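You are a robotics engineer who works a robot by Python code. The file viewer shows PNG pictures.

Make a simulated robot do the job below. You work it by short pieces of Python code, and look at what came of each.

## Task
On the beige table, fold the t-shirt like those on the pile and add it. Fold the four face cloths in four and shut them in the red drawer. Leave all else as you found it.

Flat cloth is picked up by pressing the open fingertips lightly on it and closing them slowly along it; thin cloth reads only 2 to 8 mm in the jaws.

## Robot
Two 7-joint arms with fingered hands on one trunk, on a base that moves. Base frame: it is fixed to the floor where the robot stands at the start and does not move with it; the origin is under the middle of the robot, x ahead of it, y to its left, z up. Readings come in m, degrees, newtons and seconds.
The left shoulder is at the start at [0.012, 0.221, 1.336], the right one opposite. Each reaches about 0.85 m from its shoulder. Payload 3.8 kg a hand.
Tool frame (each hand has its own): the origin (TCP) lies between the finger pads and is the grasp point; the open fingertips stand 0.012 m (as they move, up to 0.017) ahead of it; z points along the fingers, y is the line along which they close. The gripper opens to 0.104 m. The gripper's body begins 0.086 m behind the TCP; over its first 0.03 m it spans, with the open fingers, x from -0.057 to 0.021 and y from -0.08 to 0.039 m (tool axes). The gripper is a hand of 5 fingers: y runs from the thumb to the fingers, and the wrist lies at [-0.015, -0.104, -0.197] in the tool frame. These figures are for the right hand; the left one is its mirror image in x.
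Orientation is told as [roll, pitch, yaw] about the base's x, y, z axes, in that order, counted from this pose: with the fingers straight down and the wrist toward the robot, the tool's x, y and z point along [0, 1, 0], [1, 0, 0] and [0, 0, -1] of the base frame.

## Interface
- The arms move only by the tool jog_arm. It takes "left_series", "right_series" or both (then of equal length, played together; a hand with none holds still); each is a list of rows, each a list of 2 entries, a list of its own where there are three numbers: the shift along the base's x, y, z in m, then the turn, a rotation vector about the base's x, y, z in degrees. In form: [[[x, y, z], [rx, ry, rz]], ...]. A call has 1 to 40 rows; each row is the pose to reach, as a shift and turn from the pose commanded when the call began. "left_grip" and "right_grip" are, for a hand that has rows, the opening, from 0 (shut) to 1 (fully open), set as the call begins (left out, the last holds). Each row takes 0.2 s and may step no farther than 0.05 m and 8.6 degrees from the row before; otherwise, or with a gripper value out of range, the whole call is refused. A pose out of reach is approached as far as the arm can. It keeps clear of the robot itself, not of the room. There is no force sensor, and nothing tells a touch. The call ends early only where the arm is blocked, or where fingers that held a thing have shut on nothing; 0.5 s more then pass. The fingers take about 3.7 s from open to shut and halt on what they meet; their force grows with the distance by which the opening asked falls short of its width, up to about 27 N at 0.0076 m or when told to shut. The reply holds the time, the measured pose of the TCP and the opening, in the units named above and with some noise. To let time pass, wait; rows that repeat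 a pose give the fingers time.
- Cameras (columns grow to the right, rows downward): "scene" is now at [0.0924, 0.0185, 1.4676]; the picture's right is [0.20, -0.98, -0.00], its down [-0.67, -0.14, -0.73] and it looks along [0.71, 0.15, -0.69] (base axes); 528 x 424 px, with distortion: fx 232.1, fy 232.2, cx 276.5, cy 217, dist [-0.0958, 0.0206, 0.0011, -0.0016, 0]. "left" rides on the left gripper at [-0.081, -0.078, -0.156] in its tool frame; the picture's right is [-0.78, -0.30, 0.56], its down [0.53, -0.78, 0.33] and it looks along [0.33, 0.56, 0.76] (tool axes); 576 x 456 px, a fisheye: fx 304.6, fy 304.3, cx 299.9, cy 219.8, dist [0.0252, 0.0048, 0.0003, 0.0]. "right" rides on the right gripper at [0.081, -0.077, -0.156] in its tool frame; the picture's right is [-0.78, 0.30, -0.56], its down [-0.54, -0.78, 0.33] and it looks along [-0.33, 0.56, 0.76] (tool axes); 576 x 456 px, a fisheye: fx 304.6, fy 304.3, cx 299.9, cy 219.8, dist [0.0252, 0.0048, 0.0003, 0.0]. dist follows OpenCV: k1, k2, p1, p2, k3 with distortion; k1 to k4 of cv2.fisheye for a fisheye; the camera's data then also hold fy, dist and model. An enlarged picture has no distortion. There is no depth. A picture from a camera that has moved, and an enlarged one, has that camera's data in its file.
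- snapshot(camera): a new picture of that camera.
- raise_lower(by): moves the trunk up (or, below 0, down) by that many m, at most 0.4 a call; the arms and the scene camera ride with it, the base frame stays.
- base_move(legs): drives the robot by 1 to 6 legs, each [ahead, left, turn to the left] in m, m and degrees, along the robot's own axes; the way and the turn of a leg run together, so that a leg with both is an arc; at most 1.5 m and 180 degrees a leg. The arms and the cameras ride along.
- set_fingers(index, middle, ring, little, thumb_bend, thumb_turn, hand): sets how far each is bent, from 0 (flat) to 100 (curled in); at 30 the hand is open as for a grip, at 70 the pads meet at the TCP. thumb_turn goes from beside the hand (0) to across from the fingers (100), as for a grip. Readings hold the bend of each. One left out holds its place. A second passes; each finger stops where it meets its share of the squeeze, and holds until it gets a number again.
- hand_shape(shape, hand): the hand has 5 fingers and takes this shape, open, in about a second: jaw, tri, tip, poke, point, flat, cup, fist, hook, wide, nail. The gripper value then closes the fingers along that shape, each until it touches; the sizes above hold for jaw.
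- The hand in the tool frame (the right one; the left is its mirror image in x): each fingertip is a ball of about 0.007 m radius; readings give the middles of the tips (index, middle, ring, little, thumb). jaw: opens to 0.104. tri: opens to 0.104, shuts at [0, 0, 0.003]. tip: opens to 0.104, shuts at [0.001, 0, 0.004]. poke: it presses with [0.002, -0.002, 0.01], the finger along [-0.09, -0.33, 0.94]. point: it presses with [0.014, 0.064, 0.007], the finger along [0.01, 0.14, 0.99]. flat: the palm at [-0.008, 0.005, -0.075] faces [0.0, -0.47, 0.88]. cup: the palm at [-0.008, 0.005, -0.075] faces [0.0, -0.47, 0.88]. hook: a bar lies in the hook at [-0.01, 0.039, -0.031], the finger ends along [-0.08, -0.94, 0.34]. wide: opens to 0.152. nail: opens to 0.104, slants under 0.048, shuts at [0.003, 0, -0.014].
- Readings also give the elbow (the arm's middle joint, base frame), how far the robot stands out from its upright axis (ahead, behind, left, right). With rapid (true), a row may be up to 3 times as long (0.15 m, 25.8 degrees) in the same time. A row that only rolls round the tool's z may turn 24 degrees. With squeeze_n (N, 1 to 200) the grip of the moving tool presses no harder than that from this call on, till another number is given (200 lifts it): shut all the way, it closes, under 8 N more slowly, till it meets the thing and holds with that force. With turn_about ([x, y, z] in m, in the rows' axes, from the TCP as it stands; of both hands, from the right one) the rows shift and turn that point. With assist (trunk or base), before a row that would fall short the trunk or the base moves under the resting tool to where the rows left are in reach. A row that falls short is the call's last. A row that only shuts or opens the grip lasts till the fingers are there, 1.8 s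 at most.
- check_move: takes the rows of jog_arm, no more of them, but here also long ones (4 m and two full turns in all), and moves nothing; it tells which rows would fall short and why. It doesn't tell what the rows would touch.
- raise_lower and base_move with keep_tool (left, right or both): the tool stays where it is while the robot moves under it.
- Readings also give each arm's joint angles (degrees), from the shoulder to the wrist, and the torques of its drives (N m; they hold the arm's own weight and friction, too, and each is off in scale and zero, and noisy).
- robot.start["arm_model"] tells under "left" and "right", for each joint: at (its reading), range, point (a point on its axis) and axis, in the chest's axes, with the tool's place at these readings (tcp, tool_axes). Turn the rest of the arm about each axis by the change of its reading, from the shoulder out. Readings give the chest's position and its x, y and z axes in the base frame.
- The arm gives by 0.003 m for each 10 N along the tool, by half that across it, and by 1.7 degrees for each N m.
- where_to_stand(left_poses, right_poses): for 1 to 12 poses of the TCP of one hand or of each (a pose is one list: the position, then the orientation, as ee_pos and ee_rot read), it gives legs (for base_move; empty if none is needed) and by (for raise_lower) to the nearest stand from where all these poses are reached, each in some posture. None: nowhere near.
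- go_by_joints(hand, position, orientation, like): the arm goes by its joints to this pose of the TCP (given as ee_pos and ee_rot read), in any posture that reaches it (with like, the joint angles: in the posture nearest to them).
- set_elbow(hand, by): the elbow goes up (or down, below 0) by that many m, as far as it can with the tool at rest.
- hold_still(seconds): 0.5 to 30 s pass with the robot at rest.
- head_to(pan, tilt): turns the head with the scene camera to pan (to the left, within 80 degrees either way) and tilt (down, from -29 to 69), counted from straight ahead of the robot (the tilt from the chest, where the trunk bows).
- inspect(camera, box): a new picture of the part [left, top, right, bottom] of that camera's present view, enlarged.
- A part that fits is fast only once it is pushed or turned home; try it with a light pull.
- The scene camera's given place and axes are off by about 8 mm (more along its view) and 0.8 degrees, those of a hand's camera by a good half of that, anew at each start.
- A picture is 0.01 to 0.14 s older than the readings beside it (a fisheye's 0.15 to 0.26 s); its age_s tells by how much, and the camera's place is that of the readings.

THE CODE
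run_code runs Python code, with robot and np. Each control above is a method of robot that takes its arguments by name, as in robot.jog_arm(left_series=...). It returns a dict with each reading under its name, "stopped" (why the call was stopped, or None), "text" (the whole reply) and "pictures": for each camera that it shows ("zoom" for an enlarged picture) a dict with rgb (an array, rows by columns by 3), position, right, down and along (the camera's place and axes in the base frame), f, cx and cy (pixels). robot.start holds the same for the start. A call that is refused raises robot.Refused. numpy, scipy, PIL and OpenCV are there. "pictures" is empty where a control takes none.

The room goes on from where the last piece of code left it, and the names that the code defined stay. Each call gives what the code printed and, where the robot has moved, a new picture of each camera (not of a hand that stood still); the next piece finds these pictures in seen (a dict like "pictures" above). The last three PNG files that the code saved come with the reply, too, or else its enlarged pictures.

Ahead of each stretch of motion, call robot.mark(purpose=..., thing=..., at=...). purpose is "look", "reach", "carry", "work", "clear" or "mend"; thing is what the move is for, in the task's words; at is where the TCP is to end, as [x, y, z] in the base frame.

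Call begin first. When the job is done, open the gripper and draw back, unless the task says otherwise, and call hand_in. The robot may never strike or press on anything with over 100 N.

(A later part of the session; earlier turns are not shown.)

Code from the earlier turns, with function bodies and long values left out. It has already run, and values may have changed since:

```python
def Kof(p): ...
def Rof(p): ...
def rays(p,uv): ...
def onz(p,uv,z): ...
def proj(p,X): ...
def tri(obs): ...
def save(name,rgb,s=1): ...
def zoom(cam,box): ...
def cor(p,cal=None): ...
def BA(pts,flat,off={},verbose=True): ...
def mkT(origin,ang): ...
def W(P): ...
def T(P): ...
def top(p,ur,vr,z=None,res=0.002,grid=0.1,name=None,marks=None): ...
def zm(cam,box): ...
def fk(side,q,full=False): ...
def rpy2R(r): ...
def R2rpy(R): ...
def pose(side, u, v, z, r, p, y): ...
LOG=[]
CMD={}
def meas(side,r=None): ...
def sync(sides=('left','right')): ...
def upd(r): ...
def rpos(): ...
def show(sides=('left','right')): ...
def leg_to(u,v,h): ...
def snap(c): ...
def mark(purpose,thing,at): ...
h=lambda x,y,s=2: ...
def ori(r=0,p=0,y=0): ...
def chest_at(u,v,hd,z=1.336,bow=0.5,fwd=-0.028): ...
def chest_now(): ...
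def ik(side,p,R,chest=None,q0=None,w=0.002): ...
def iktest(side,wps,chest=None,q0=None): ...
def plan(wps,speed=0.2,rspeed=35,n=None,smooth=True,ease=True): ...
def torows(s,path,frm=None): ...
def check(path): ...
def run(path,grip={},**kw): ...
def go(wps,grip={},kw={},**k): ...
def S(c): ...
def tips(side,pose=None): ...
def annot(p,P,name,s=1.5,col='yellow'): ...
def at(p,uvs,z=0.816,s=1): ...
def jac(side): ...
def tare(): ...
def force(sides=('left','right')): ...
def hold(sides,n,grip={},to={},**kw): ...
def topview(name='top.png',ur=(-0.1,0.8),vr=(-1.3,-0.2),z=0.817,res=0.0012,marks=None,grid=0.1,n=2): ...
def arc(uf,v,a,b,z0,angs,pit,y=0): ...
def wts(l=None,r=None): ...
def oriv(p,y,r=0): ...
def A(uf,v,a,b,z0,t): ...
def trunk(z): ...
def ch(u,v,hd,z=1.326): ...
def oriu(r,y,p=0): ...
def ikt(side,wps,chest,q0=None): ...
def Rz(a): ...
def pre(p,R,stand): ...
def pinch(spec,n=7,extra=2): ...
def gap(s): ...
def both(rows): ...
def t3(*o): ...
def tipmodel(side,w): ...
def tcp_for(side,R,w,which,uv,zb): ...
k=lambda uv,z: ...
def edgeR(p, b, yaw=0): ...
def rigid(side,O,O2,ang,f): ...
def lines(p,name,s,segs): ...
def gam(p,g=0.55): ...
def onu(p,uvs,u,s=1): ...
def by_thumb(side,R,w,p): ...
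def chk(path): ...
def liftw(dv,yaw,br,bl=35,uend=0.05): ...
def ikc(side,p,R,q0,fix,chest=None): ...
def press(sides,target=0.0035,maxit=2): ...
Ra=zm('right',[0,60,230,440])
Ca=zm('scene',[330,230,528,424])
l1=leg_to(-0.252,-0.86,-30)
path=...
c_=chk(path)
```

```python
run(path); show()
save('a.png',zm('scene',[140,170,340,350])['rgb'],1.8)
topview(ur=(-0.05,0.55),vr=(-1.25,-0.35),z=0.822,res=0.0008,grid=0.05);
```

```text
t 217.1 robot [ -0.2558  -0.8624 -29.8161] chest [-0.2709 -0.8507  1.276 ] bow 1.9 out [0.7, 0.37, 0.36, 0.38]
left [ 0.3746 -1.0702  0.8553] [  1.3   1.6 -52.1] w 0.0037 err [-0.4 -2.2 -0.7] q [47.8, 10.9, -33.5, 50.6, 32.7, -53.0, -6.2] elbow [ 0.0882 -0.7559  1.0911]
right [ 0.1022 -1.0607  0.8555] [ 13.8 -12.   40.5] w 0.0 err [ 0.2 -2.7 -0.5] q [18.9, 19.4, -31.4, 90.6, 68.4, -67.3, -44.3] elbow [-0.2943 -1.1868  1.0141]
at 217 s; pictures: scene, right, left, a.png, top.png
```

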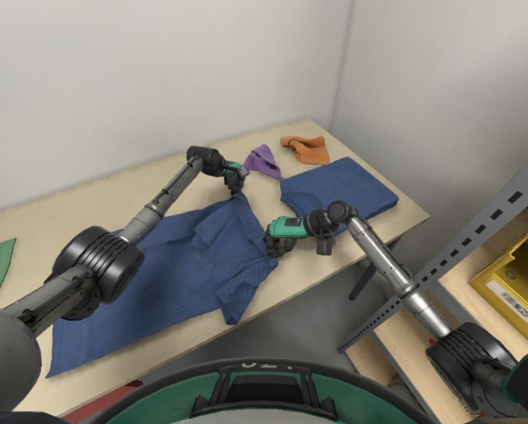

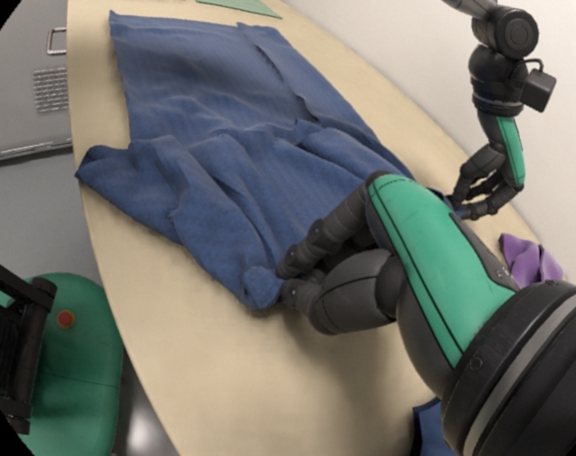

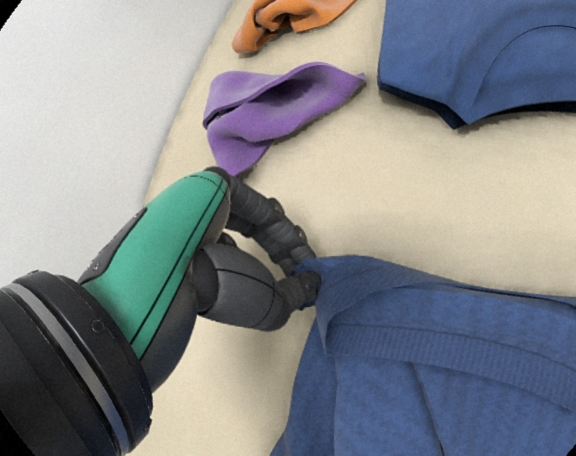

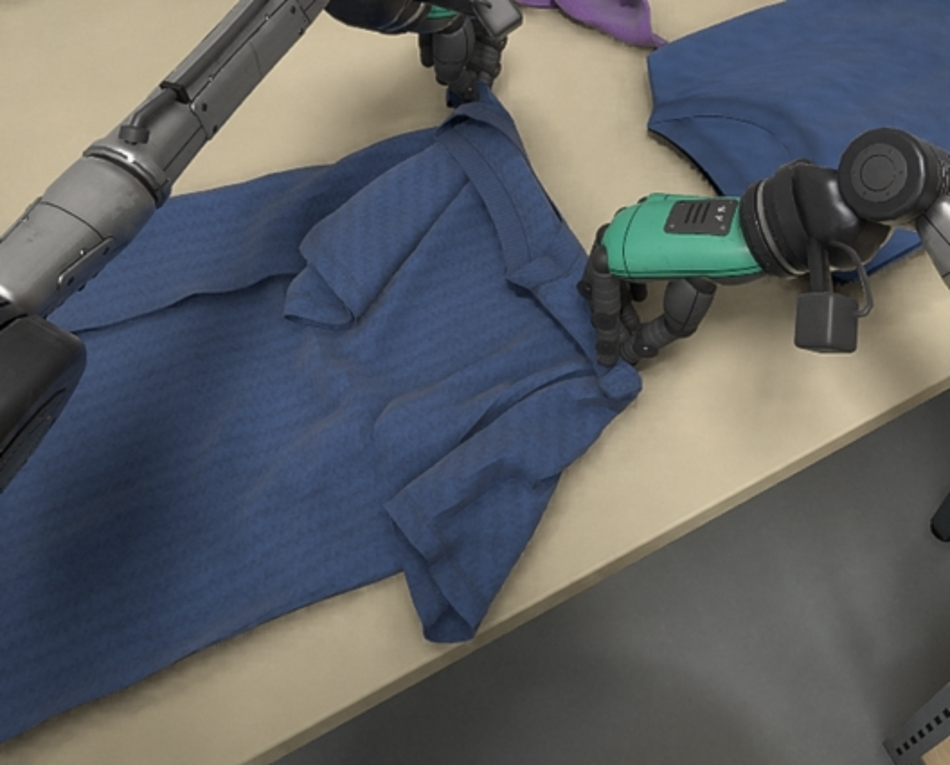

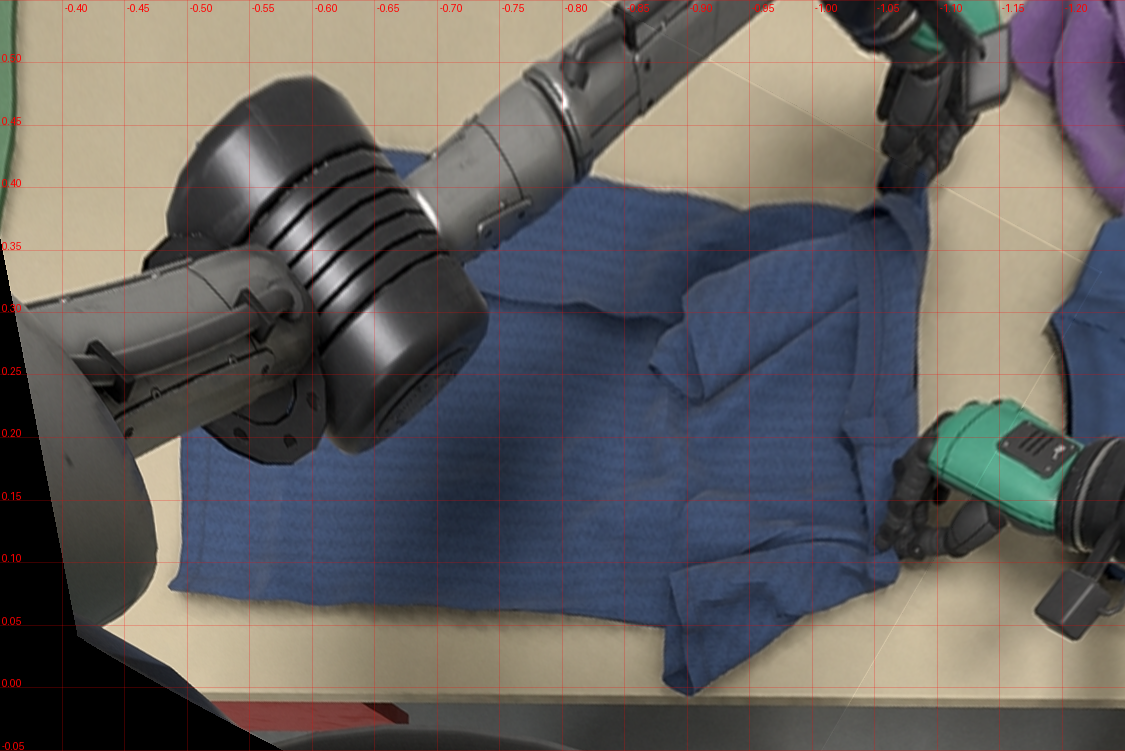

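```python
mark('clear','t-shirt',[0.36,-1.07,0.93])
path=plan({s:[(CMD[s][0]+[0,-0.008,0.003],CMD[s][1]),(CMD[s][0]+[0,-0.02,0.025],CMD[s][1]),(CMD[s][0]+[-0.01,-0.015,0.08],CMD[s][1])] for s in ('left','right')},speed=0.05)
for s in path: path[s]=[path[s][0]]*2+path[s]
print(chk(path)); run(path,grip={'left':0.3,'right':0.3})
mark('mend','t-shirt',[0.11,-0.53,0.87])
upd(robot.base_move(legs=[leg_to(-0.33,-0.75,0)])); sync(); show()
path=plan({'left':[([0.11,-0.50,0.90],ori(0,0,0))],'right':[([0.03,-0.93,0.90],ori(0,0,0))]},speed=0.2,rspeed=40); c_=chk(path); print(c_)
if 'every row' in c_[0]: run(path); show()
save('a.png',zm('scene',[130,170,400,310])['rgb'],2)
topview(ur=(-0.05,0.55),vr=(-1.25,-0.35),z=0.82,res=0.0008,grid=0.05);
```

```text
['every row is in reach']
t 222.3 robot [-0.3258 -0.75    0.1839] chest [-0.348  -0.7493  1.276 ] bow 1.9 out [0.72, 0.35, 0.36, 0.4]
left [ 0.3202 -0.6352  0.9358] [  1.3   1.5 -22.1] w 0.0315 err [0. 0. 0.] q [50.1, 12.3, -32.8, 62.2, 31.2, -65.0, -0.6] elbow [-0.077  -0.4815  1.101 ]
right [ 0.0785 -0.7631  0.936 ] [ 13.7 -12.   70.4] w 0.032 err [0. 0. 0.] q [21.5, 23.8, -28.2, 102.0, 70.5, -74.6, -34.3] elbow [-0.1901 -1.0759  1.0269]
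['every row is in reach']
t 224.9 robot [-0.3257 -0.7502  0.1839] chest [-0.3475 -0.7504  1.276 ] bow 1.9 out [0.5, 0.35, 0.48, 0.42]
left [ 0.1107 -0.501   0.9005] [-0.1 -0.3 -0.1] w 0.0315 err [ 0.7 -1.   0.5] q [-0.1, 40.5, -13.3, 119.9, 21.6, -70.0, 30.1] elbow [-0.2877 -0.3444  1.0479]
right [ 0.0299 -0.9313  0.9004] [ 0.3  0.  -0.1] w 0.032 err [-0.1 -1.3  0.4] q [-14.5, 28.6, -14.5, 135.2, 4.4, -76.8, 30.9] elbow [-0.3521 -1.1054  1.017 ]
at 225 s; pictures: scene, right, left, a.png, top.png
```

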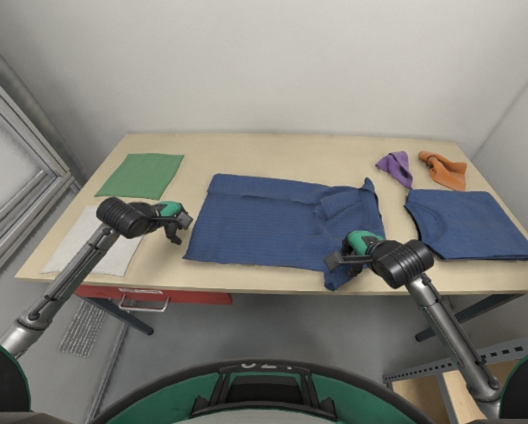

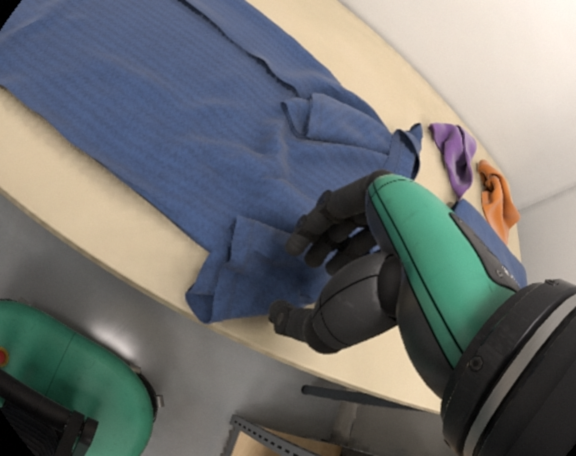

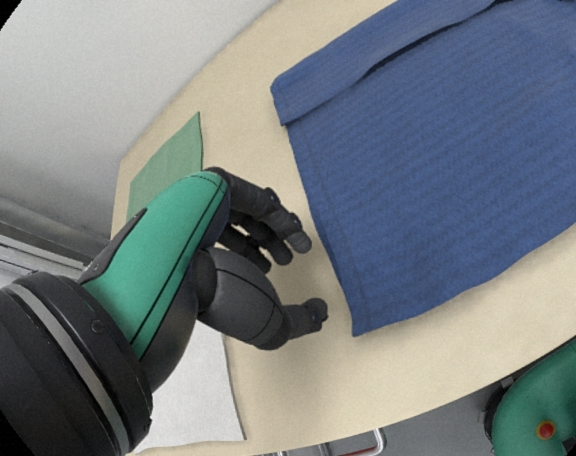

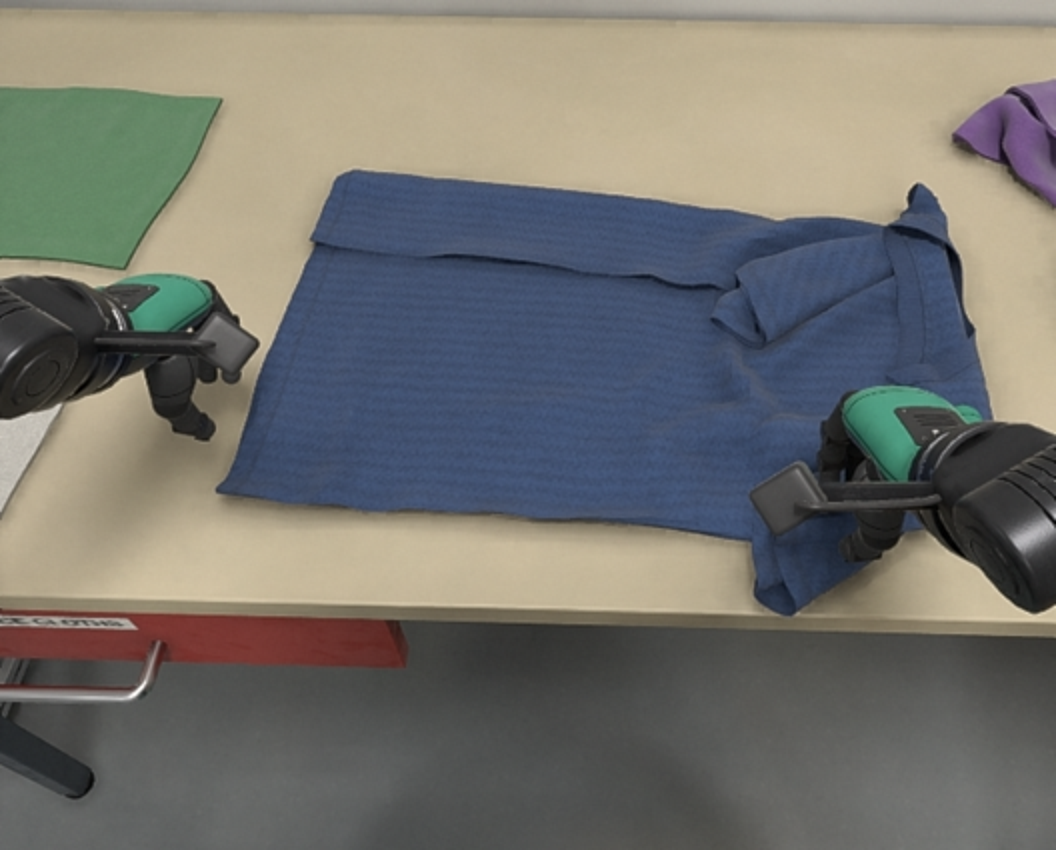

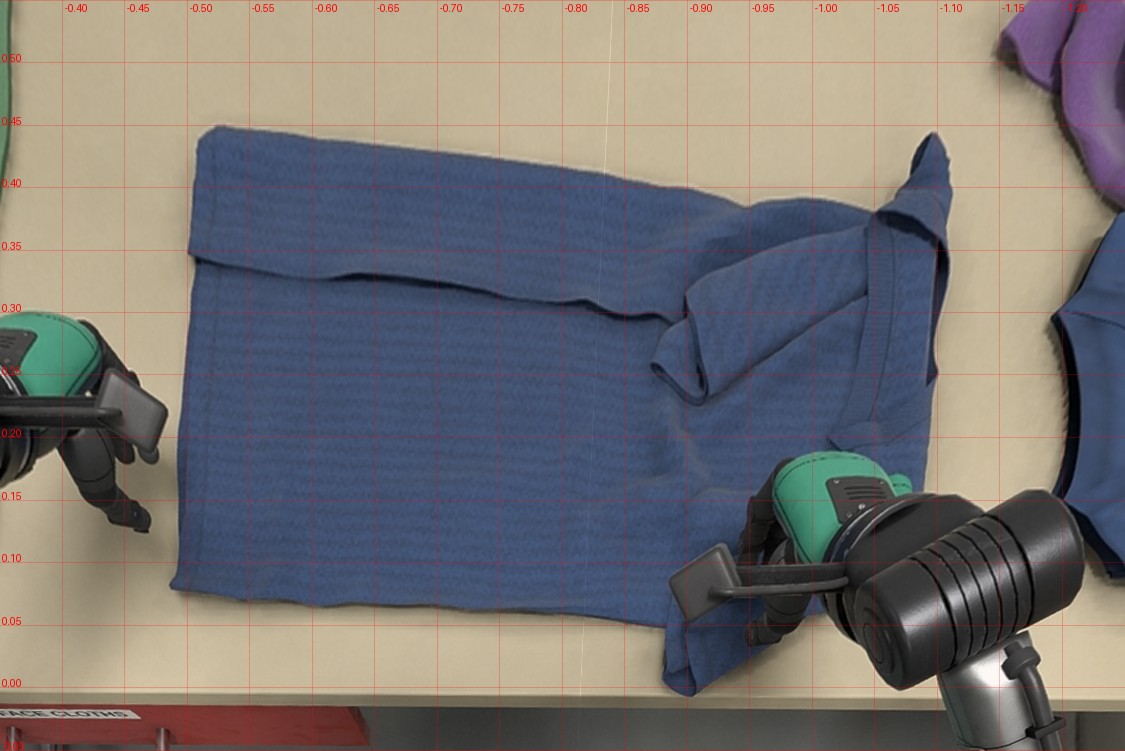

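```python
Rq=ori(0,0,-30); ql=tcp_for('left',Rq,0.06,[0,1,4],(0.285,-0.555),0.8165)
Rk=ori(0,12,78); kr=lambda uv,z: tcp_for('right',Rk,0.03,[1],uv,z)
mark('mend','t-shirt',ql+[0,0.08,0])
path=plan({'left':[(ql+[-0.02,0,0.04],Rq),(ql,Rq)],'right':[(kr((0.17,-0.93),0.89),ori(0,8,50)),(kr((0.25,-0.925),0.87),Rk)]},speed=0.14,rspeed=45); c_=chk(path); print(c_)
if 'every row' in c_[0]:
    run(path,grip={'left':0.58}); print(meas('left')[0][2]-CMD['left'][0][2])
    go({'left':[(ql+[0.004,0.08,0],Rq)]},speed=0.07); show()
    save('a.png',gam(snap('right'),.75)['rgb'],1.5)
    topview(ur=(-0.05,0.55),vr=(-1.25,-0.35),z=0.82,res=0.0008,grid=0.05);
```

```text
['every row is in reach']
0.0029000000000000137
t 229.5 robot [-0.3258 -0.7501  0.1839] chest [-0.3478 -0.7507  1.276 ] bow 1.9 out [0.68, 0.35, 0.41, 0.39]
left [ 0.2794 -0.4722  0.8298] [  0.   -0.2 -29.8] w 0.0476 err [ 1.6 -1.7  2.3] q [38.5, 27.6, -25.9, 56.2, 56.5, -52.6, -33.8] elbow [-0.1295 -0.404   1.078 ]
right [ 0.2348 -0.9434  0.8852] [ 0.2 12.  78. ] w 0.032 err [-0.1 -0.4 -0.3] q [49.2, 21.8, -33.3, 57.0, 60.7, -82.8, -65.5] elbow [-0.0857 -1.064   1.105 ]
at 230 s; pictures: scene, right, left, a.png, top.png
```

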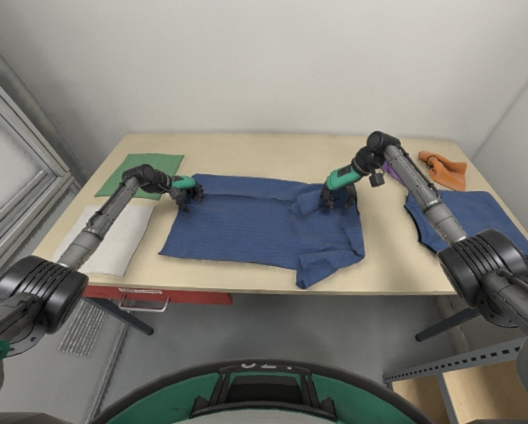

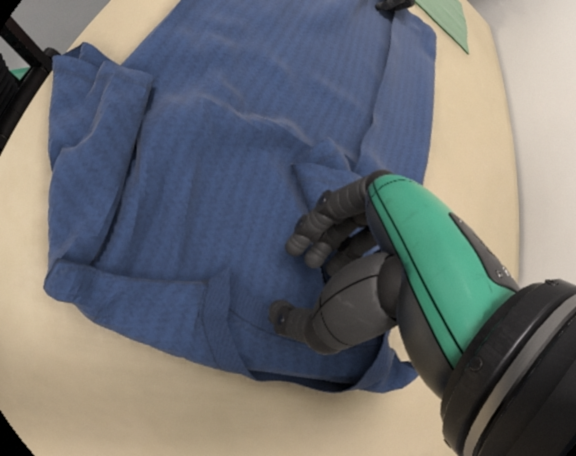

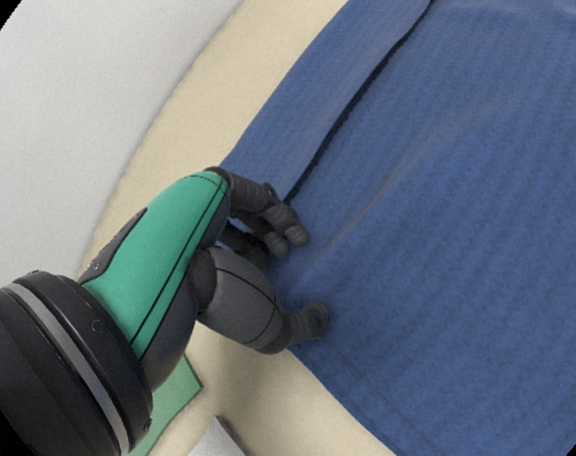

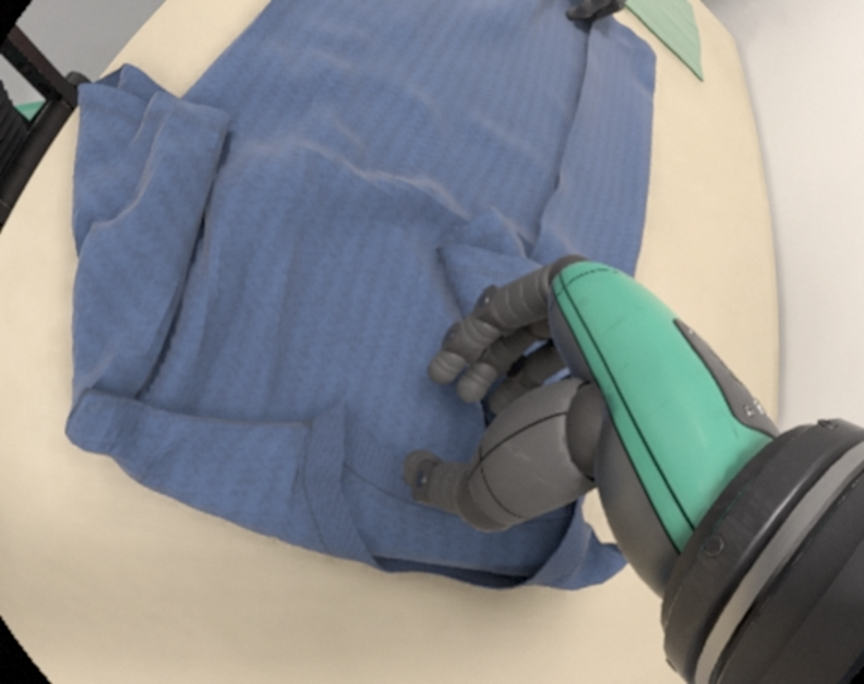

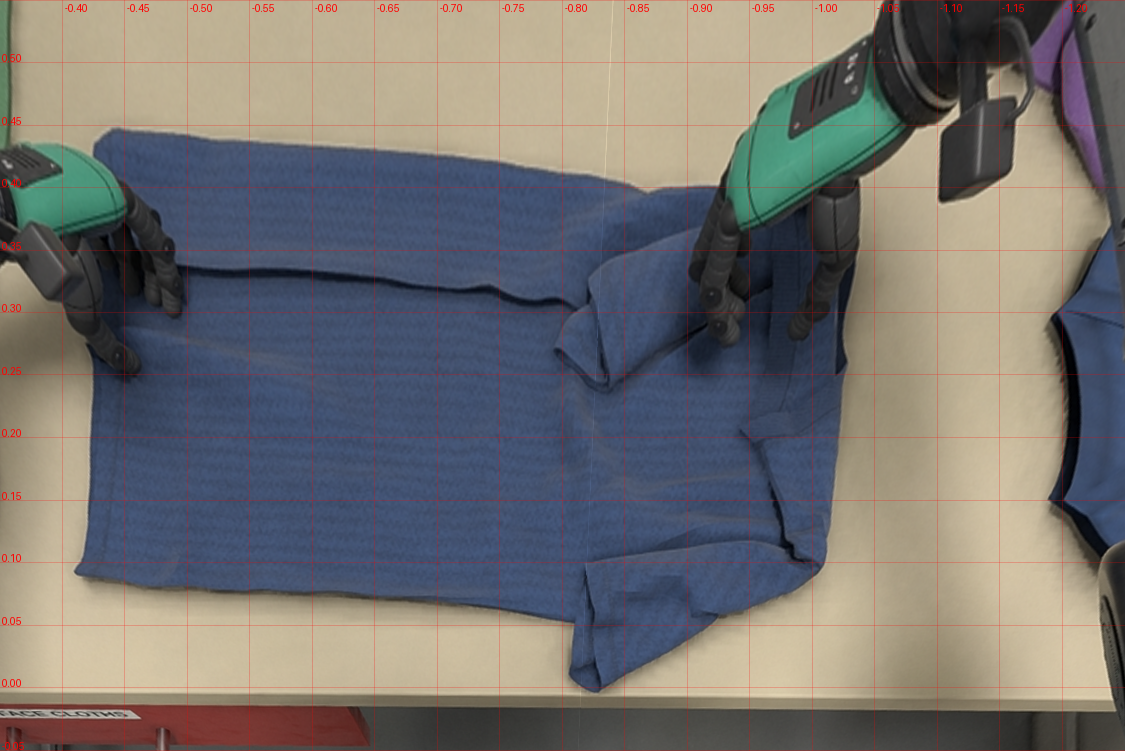

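```python
Rk=ori(0,12,78)
path=plan({'right':[(kr((0.215,-0.875),0.845),Rk),(kr((0.217,-0.885),0.822),Rk),(kr((0.22,-0.95),0.8215),Rk),(kr((0.22,-1.04),0.8215),Rk),(kr((0.218,-1.10),0.822),Rk),(kr((0.218,-1.11),0.87),Rk)]},speed=0.08); c_=chk(path); print(c_)
if 'every row' in c_[0]:
    run(path); show()
    save('a.png',gam(zm('scene',[280,160,400,300]),.75)['rgb'],1.8)
    topview(ur=(-0.05,0.55),vr=(-1.25,-0.35),z=0.82,res=0.0008,grid=0.05);
```

```text
['every row is in reach']
t 235.4 robot [-0.3257 -0.7502  0.1839] chest [-0.3478 -0.7509  1.2761] bow 1.9 out [0.68, 0.35, 0.41, 0.49]
left [ 0.2796 -0.4727  0.8302] [ -0.   -0.3 -29.8] w 0.0416 err [ 1.8 -2.2  2.7] q [38.5, 27.6, -25.9, 56.2, 56.5, -52.5, -33.9] elbow [-0.13   -0.4051  1.0781]
right [ 0.2029 -1.1291  0.8857] [ 0.1 12.  78. ] w 0.0317 err [-0.1 -1.1  0.2] q [46.3, 37.0, -24.8, 51.5, 68.0, -87.8, -84.6] elbow [-0.1186 -1.1363  1.122 ]
at 235 s; pictures: scene, right, a.png, top.png
```

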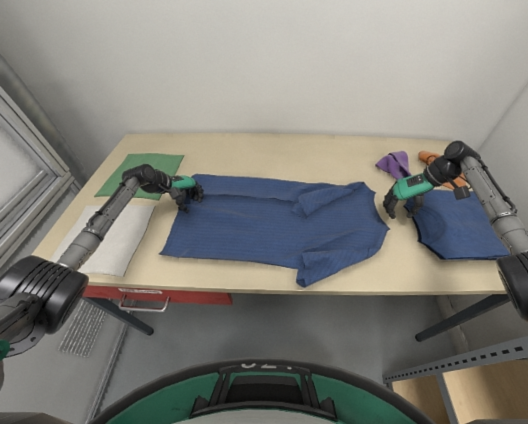

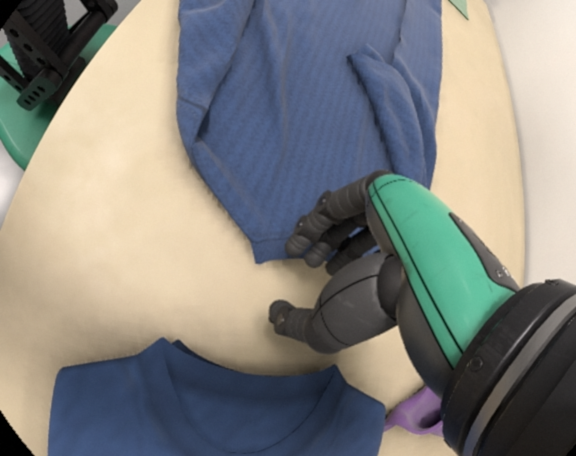

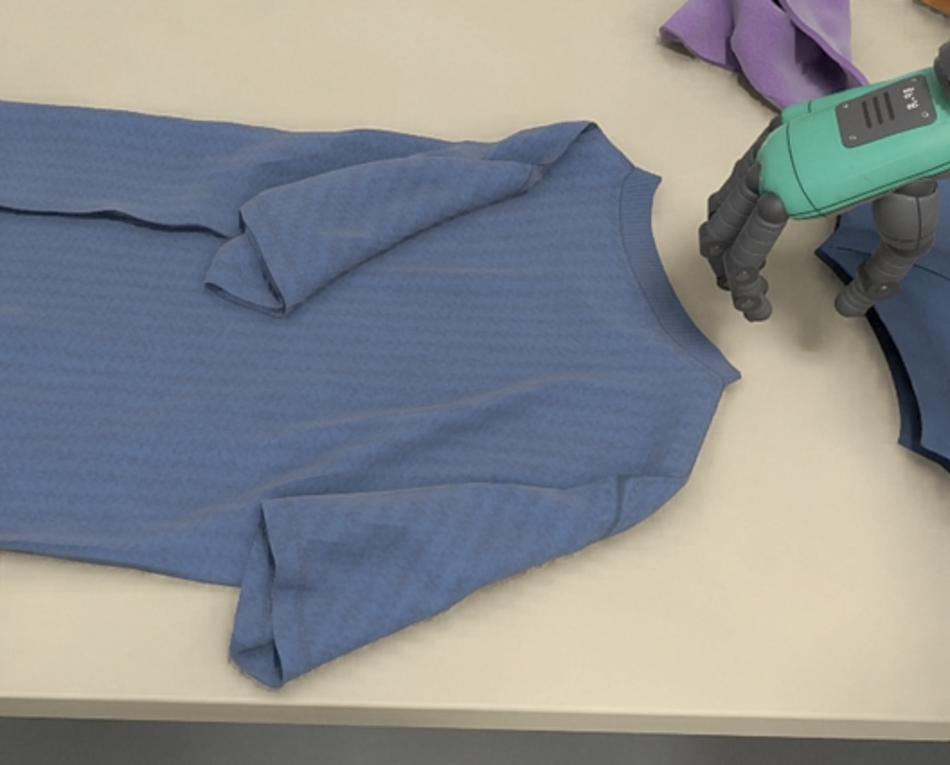

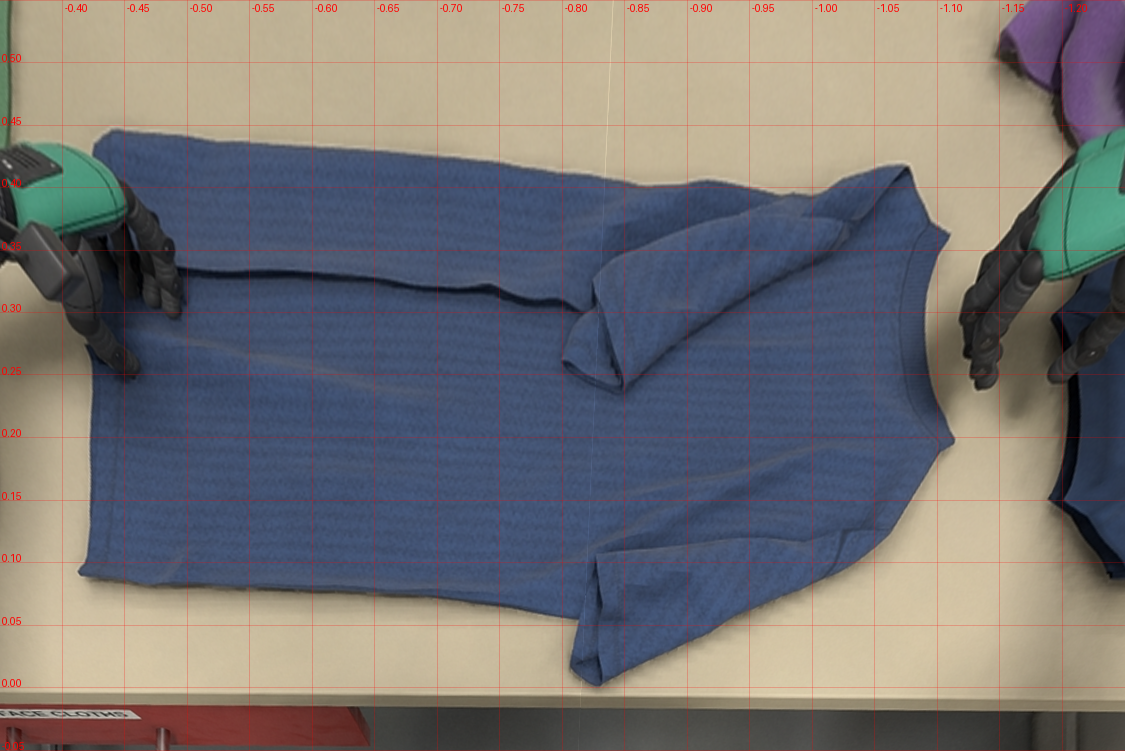

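```python
RL,RR=ori(0,0,0),ori(0,0,10)
pl=tcp_for('left',RL,0.03,[4],(0.092,-0.452),0.82); pr=tcp_for('right',RR,0.032,[0,1],(0.101,-0.848),0.825)
mark('reach','t-shirt',pl)
path=plan({'left':[(CMD['left'][0]+[0,0,0.035],CMD['left'][1]),(pl+[0.01,0,0.04],RL),(pl+[0,0,0.022],RL)],'right':[(CMD['right'][0]+[0,0.05,0.02],ori(0,8,65)),(pr+[0,-0.02,0.05],RR),(pr+[0,0,0.025],RR)]},speed=0.18,rspeed=45); c_=chk(path); print(c_)
if 'every row' in c_[0]:
    run(path,grip={'left':0.29,'right':0.31}); show()
    ims=[]
    for s in ('left','right'):
        c=zm(s,[190,160,430,400]); t=tips(s); print(t); g=t.copy(); g[:,2]=0.817 if s=='left' else 0.826
        annot(gam(c,.75),np.r_[t,g],s+'.png',1.2)
```

```text
['every row is in reach']
STOPPED: stopped in row 5 (left hand): the held thing left the tool; the commanded pose is now the measured one
OFF ['left', 'right'] t: 236.9
left_ee_pos: [1.0754, 0.2213, 0.8661]
left_ee_rot: [0.1, 0.0, -2.5]
left_gripper_width: 0.0299
left_shape: jaw
left_bend: [59.0, 59.0, 59.0, 58.0, 59.0, 100.0]
left_fingertips: [[-0.006, 0.0221, 0.0045], [0.0104, 0.0224, 0.0037], [0.0275, 0.0224, -0.0001], [0.0433, 0.0241, -0.0118], [0.0007, -0.023, 0.0033]]
left_joint angles: [32.0, 33.4, -24.3, 73.5, 48.9, -56.5, -15.3]
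left_joint torques: [15.3, 5.57, 4.99, 5.79, 0.09, 0.65, -0.17]
left_elbow: [0.6511, 0.1632, 1.0719]
right_ee_pos: [1.1952, -0.3265, 0.9037]
right_ee_rot: [-0.6, 6.2, 71.3]
right_gripper_width: 0.0322
right_shape: ja
Traceback (most recent call last):
  File "code90", line 7, in <module>
    run(path,grip={'left':0.29,'right':0.31}); show()
    ~~~^^^^^^^^^^^^^^^^^^^^^^^^^^^^^^^^^^^^^^
  File "code11", line 60, in run
    print('OFF',bad,r['text'][:600]); sync(list(path)); raise RuntimeError('stopped')
                                                        ^^^^^^^^^^^^^^^^^^^^^^^^^^^^^
RuntimeError: stopped
at 237 s; pictures: scene, right, left
```

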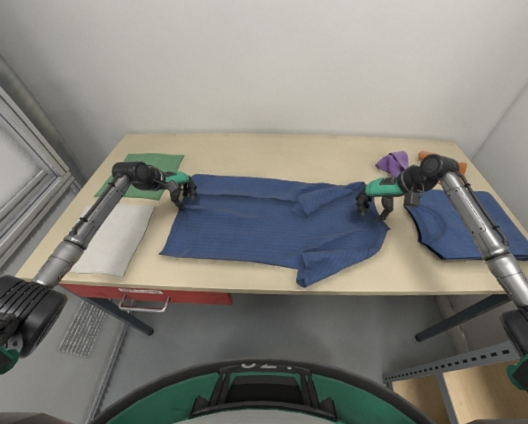

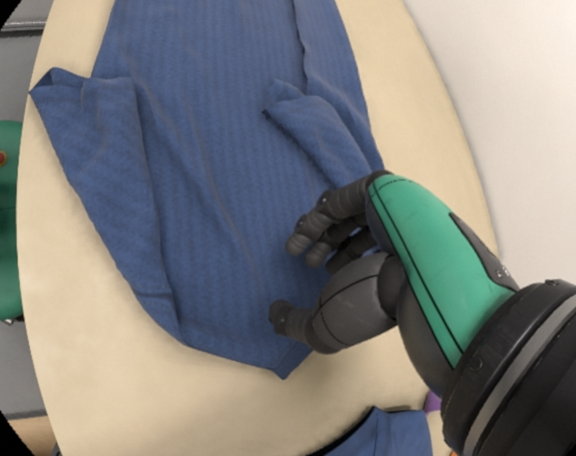

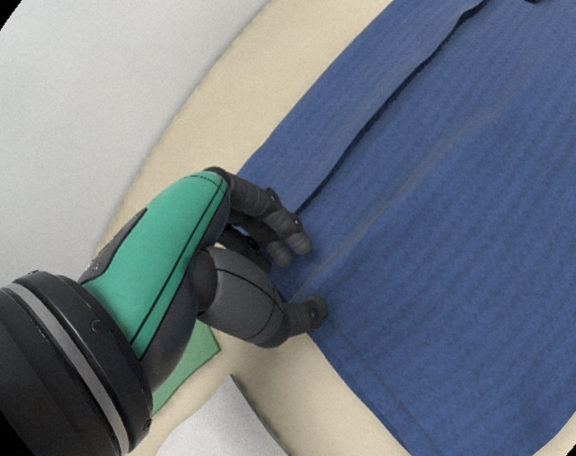

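```python
import inspect as _i
show()
print(pl,pr)
topview()
```

```text
t 236.9 robot [-0.3257 -0.7502  0.1839] chest [-0.3464 -0.7507  1.2759] bow 2.0 out [0.65, 0.35, 0.44, 0.47]
left [ 0.2592 -0.4687  0.8661] [  0.1   0.  -22.5] w 0.0299 err [0. 0. 0.] q [32.0, 33.4, -24.3, 73.5, 48.9, -56.5, -15.3] elbow [-0.1594 -0.3781  1.0719]
right [ 0.1842 -1.0245  0.9037] [-0.6  6.2 51.3] w 0.0322 err [0. 0. 0.] q [26.9, 38.6, -18.3, 86.4, 61.8, -75.9, -39.9] elbow [-0.1817 -1.1461  1.0749]
[ 0.115 -0.452  0.831] [ 0.0779 -0.8495  0.836 ]
at 237 s; pictures: top.png
```

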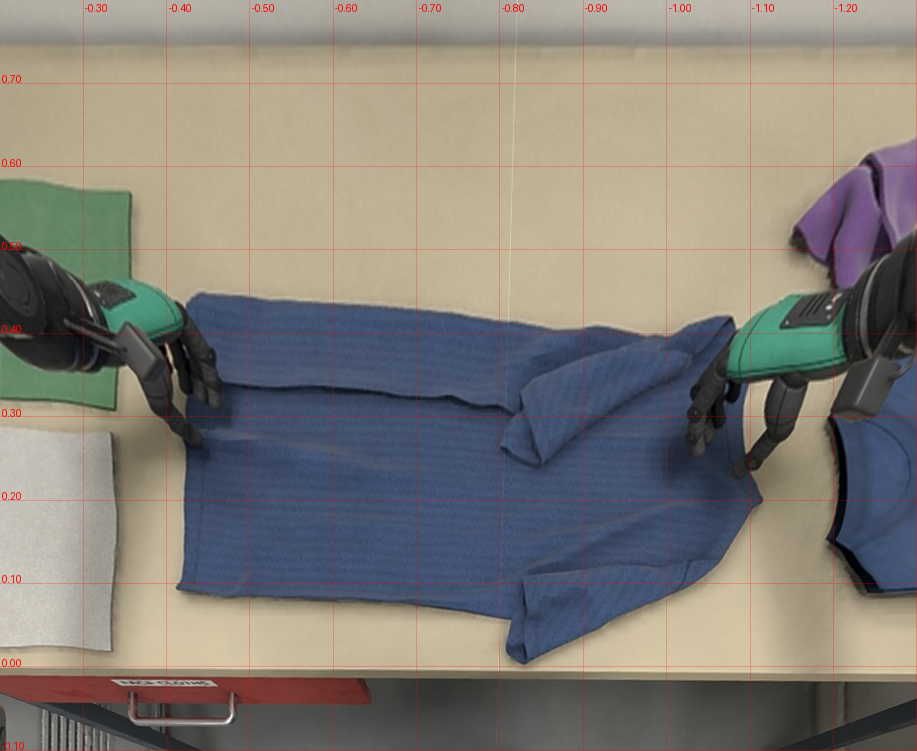

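```python
p=snap('scene'); save('s.png',p['rgb'],2)
```

```text
at 237 s; pictures: s.png
```

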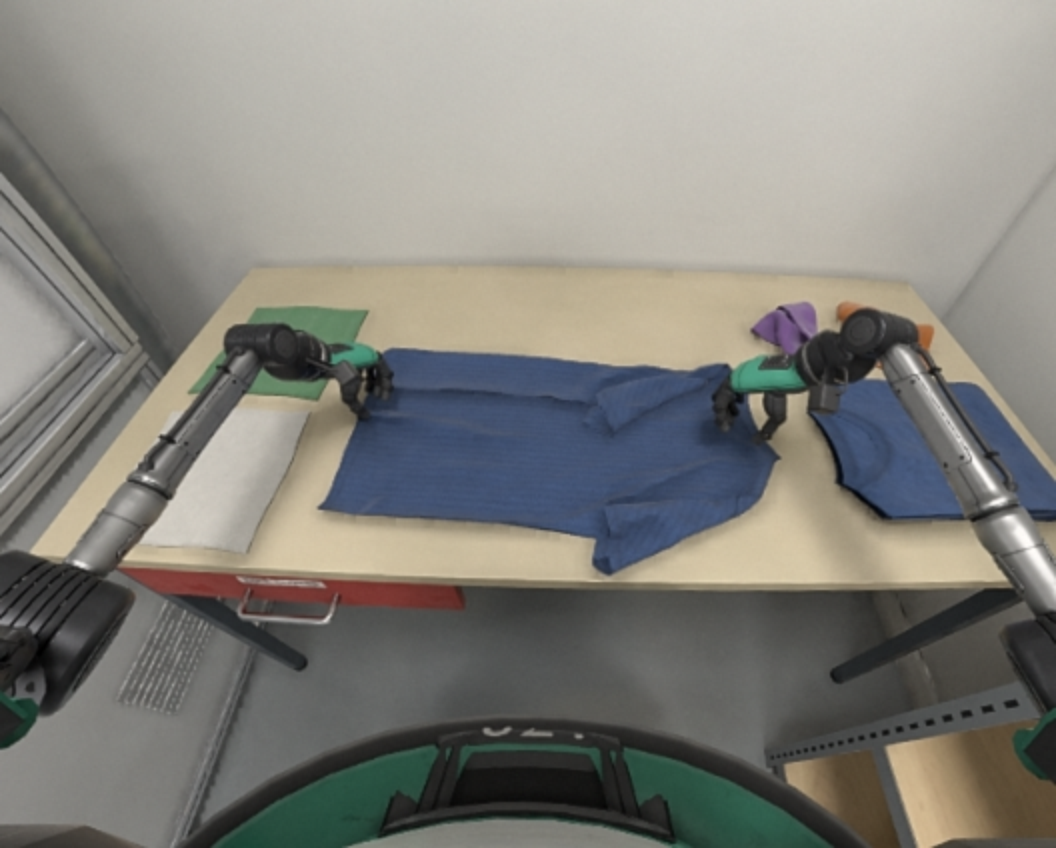

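```python
z=zm('scene',[270,190,400,300]); save('z.png',gam(z,0.8) if False else z['rgb'],1)
print(tipmodel('right',0.04), tipmodel('left',0.04))
print(pl,pr, RL, RR)
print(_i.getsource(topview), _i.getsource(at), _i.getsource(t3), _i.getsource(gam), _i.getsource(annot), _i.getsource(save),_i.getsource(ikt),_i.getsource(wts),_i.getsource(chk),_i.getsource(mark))
```

```text
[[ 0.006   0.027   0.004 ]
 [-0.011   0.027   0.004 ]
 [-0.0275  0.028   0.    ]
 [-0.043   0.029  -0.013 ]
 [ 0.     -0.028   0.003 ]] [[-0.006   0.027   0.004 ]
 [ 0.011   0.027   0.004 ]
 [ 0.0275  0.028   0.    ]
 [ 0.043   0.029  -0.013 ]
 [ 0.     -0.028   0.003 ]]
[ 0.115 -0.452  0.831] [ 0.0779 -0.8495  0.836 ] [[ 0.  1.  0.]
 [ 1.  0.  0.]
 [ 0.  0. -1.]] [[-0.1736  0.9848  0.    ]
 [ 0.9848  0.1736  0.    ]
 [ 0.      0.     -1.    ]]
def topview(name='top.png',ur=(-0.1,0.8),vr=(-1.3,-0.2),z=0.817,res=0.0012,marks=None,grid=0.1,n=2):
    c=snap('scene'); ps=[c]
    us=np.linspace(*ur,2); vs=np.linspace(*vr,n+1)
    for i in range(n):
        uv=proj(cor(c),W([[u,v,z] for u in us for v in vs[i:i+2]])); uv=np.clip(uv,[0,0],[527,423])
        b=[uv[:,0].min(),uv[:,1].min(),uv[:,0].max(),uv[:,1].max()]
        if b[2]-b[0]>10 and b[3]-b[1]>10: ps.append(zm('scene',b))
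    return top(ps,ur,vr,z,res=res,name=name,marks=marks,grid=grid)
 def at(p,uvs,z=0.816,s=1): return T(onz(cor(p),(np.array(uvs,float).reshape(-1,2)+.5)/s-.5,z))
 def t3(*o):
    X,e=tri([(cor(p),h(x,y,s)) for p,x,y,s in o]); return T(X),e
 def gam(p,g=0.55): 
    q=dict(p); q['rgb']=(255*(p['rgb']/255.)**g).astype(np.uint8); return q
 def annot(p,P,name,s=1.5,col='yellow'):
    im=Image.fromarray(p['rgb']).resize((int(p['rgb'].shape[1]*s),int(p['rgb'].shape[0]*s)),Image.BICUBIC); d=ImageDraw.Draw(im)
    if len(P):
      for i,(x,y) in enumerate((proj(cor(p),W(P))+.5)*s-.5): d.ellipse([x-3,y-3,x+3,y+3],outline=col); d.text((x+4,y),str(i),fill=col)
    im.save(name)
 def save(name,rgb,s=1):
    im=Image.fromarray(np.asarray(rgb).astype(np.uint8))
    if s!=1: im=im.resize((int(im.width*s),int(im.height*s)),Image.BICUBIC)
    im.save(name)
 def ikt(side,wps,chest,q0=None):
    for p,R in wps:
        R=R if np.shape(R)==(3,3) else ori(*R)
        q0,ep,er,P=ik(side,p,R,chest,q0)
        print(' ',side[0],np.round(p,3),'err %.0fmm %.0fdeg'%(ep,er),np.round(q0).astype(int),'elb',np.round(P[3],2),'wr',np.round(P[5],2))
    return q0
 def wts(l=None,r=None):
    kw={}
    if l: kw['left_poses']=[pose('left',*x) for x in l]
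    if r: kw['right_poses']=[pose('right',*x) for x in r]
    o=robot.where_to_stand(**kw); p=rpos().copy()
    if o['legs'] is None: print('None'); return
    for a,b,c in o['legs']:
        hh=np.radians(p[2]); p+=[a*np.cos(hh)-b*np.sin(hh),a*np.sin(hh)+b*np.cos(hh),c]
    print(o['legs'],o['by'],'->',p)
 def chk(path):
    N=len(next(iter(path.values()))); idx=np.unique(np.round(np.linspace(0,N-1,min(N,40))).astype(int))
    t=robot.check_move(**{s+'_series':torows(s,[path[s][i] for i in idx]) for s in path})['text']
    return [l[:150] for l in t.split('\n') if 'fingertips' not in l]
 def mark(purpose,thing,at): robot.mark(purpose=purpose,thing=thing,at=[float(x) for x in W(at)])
at 237 s; pictures: z.png
```

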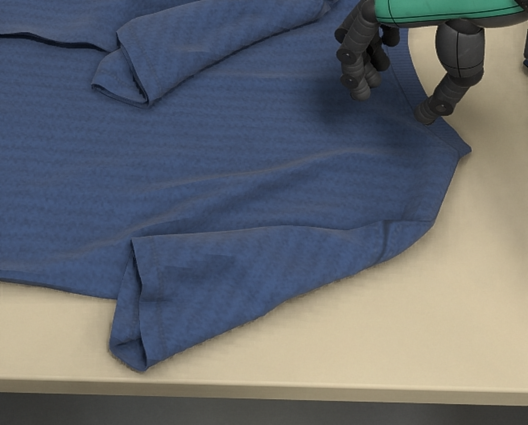

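```python
mark('reach','t-shirt',pl)
path=plan({'left':[(pl+[0.03,-0.003,0.04],RL),(pl+[0,0,0.012],RL),(pl,RL)],'right':[(pr+[0.02,-0.03,0.055],RR),(pr+[0,0,0.014],RR),(pr,RR)]},speed=0.16)
print(chk(path))
run(path,grip={'left':0.3,'right':0.3})
press(['left'])
show(); print(tips('left'),tips('right'))
```

```text
['every row is in reach']
give {'left': np.float64(0.4)}
give {'left': np.float64(4.0)}
t 239.9 robot [-0.3258 -0.7501  0.1839] chest [-0.3482 -0.7507  1.276 ] bow 1.9 out [0.5, 0.35, 0.49, 0.39]
left [ 0.1149 -0.4516  0.8309] [ 0.2 -0.1 -0. ] w 0.032 err [-0.1  0.4  4. ] q [-4.0, 41.9, -12.3, 107.9, 23.8, -55.5, 25.3] elbow [-0.3026 -0.3389  1.052 ]
right [ 0.076  -0.8493  0.8369] [-0.2  0.2 10.2] w 0.0317 err [-1.9  0.2  0.9] q [-0.2, 22.6, -30.2, 115.3, 1.7, -68.3, 28.1] elbow [-0.2908 -1.069   0.999 ]
[[ 0.1374 -0.4573  0.8272]
 [ 0.1374 -0.4408  0.8272]
 [ 0.1373 -0.4241  0.8311]
 [ 0.139  -0.4084  0.8429]
 [ 0.0911 -0.4514  0.8279]] [[ 0.096  -0.8397  0.8324]
 [ 0.1009 -0.856   0.8326]
 [ 0.104  -0.8721  0.8362]
 [ 0.1081 -0.8868  0.8498]
 [ 0.0528 -0.853   0.8334]]
at 240 s; pictures: scene, right, left
```

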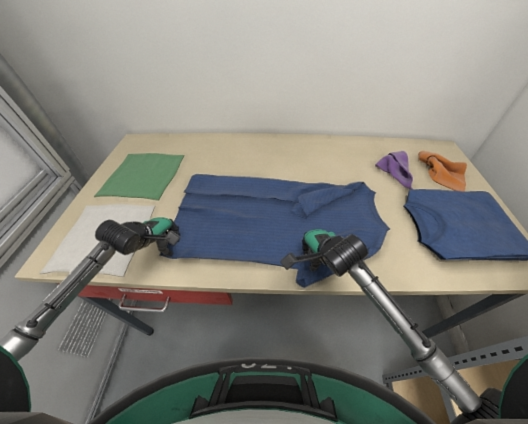

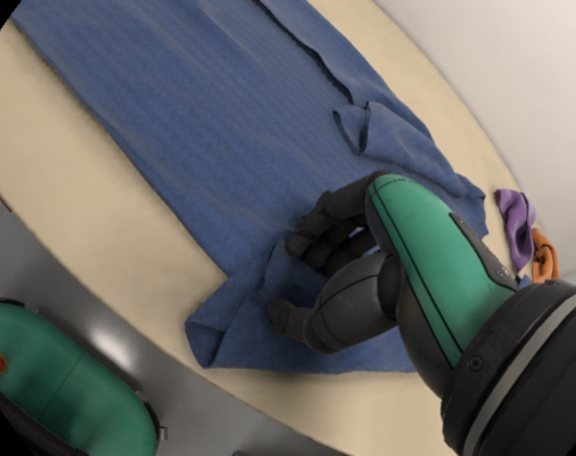

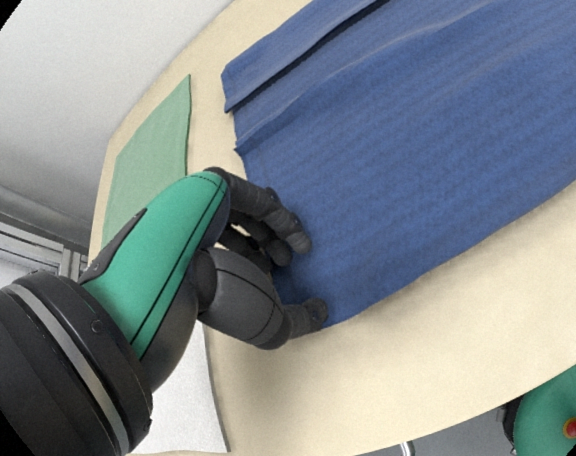

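```python
mark('work','t-shirt',CMD['left'][0])
pinch({'left':(0.014,CMD['left'][0][2]),'right':(-0.012,0.8340)},n=6,extra=2)
show(); print(gap('left'),gap('right'))
```

```text
t 242.6 robot [-0.3258 -0.7501  0.1839] chest [-0.3485 -0.7506  1.276 ] bow 1.9 out [0.5, 0.35, 0.48, 0.39]
left [ 0.1288 -0.4516  0.8316] [ 0.2 -0.2 -0. ] w 0.0 err [-0.2  0.4  4.7] q [-0.7, 41.0, -13.6, 105.2, 24.3, -55.9, 24.2] elbow [-0.2904 -0.3433  1.0492]
right [ 0.0649 -0.8516  0.8352] [-0.2  0.1 10.2] w 0.0 err [-1.2  0.   1.2] q [-2.3, 23.5, -30.1, 117.1, 1.1, -67.9, 28.7] elbow [-0.3014 -1.0738  1.0002]
[14.2 12.8  9.2] [15.6 15.5 10.6]
at 243 s; pictures: scene, right, left
```

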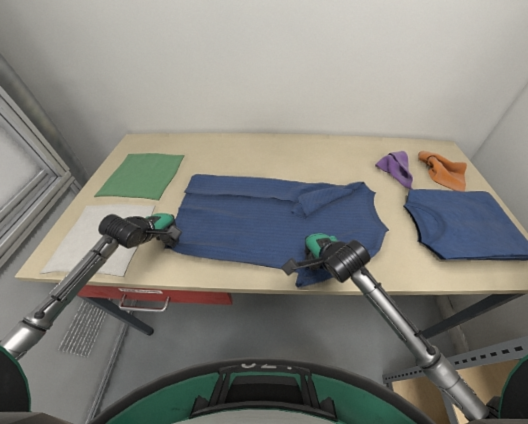

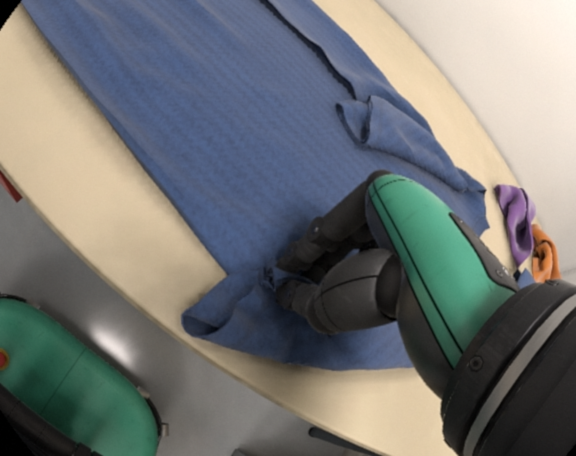

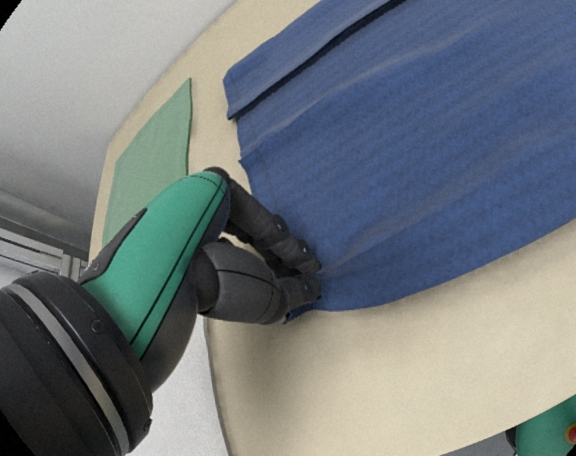

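```python
wl=[((0.135,-0.452,0.856),RL),((0.17,-0.452,0.872),RL),((0.20,-0.452,0.866),RL),((0.215,-0.452,0.846),RL)]
wr=[((0.078,-0.858,0.885),ori(0,0,6)),((0.16,-0.875,0.93),ori(0,0,-8)),((0.245,-0.888,0.91),ori(0,0,-22)),((0.295,-0.895,0.86),ori(0,0,-30))]
path=plan({'left':wl,'right':wr},speed=0.13)
print(chk(path)); ikt('right',wr,chest_now())
mark('work','t-shirt',wr[-1][0])
run(path)
show(); print(gap('left'),gap('right'))
topview()
```

```text
['every row is in reach']
  r [ 0.078 -0.858  0.885] err 0mm 0deg [  1  22 -28 122   2 -77  30] elb [-0.28 -1.07  1.  ] wr [-0.02 -0.88  1.08]
  r [ 0.16  -0.875  0.93 ] err 0mm 0deg [ 16  14 -25 111  -2 -87  35] elb [-0.21 -1.03  1.  ] wr [ 0.05 -0.88  1.13]
  r [ 0.245 -0.888  0.91 ] err 0mm 0deg [ 29   7 -25  86  -9 -83  45] elb [-0.15 -0.99  1.03] wr [ 0.14 -0.86  1.11]
  r [ 0.295 -0.895  0.86 ] err 0mm 0deg [ 38   2 -25  62 -14 -72  55] elb [-0.11 -0.97  1.06] wr [ 0.2  -0.86  1.06]
t 246.1 robot [-0.3257 -0.7502  0.1839] chest [-0.347  -0.7503  1.2759] bow 1.9 out [0.66, 0.35, 0.45, 0.32]
left [ 0.2146 -0.452   0.8466] [ 0.1 -0.3 -0.1] w 0.0 err [-0.4  0.   0.6] q [18.0, 34.6, -19.2, 88.6, 26.9, -57.7, 17.4] elbow [-0.2135 -0.3714  1.046 ]
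right [ 0.2948 -0.8945  0.8598] [  0.    0.1 -29.8] w 0.0 err [-0.2  0.5 -0.2] q [41.6, 8.1, -36.1, 62.8, -4.1, -73.6, 61.0] elbow [-0.1018 -0.9942  1.066 ]
[14.2 12.8  9.2] [13.  11.3  8. ]
at 246 s; pictures: scene, right, left, top.png
```

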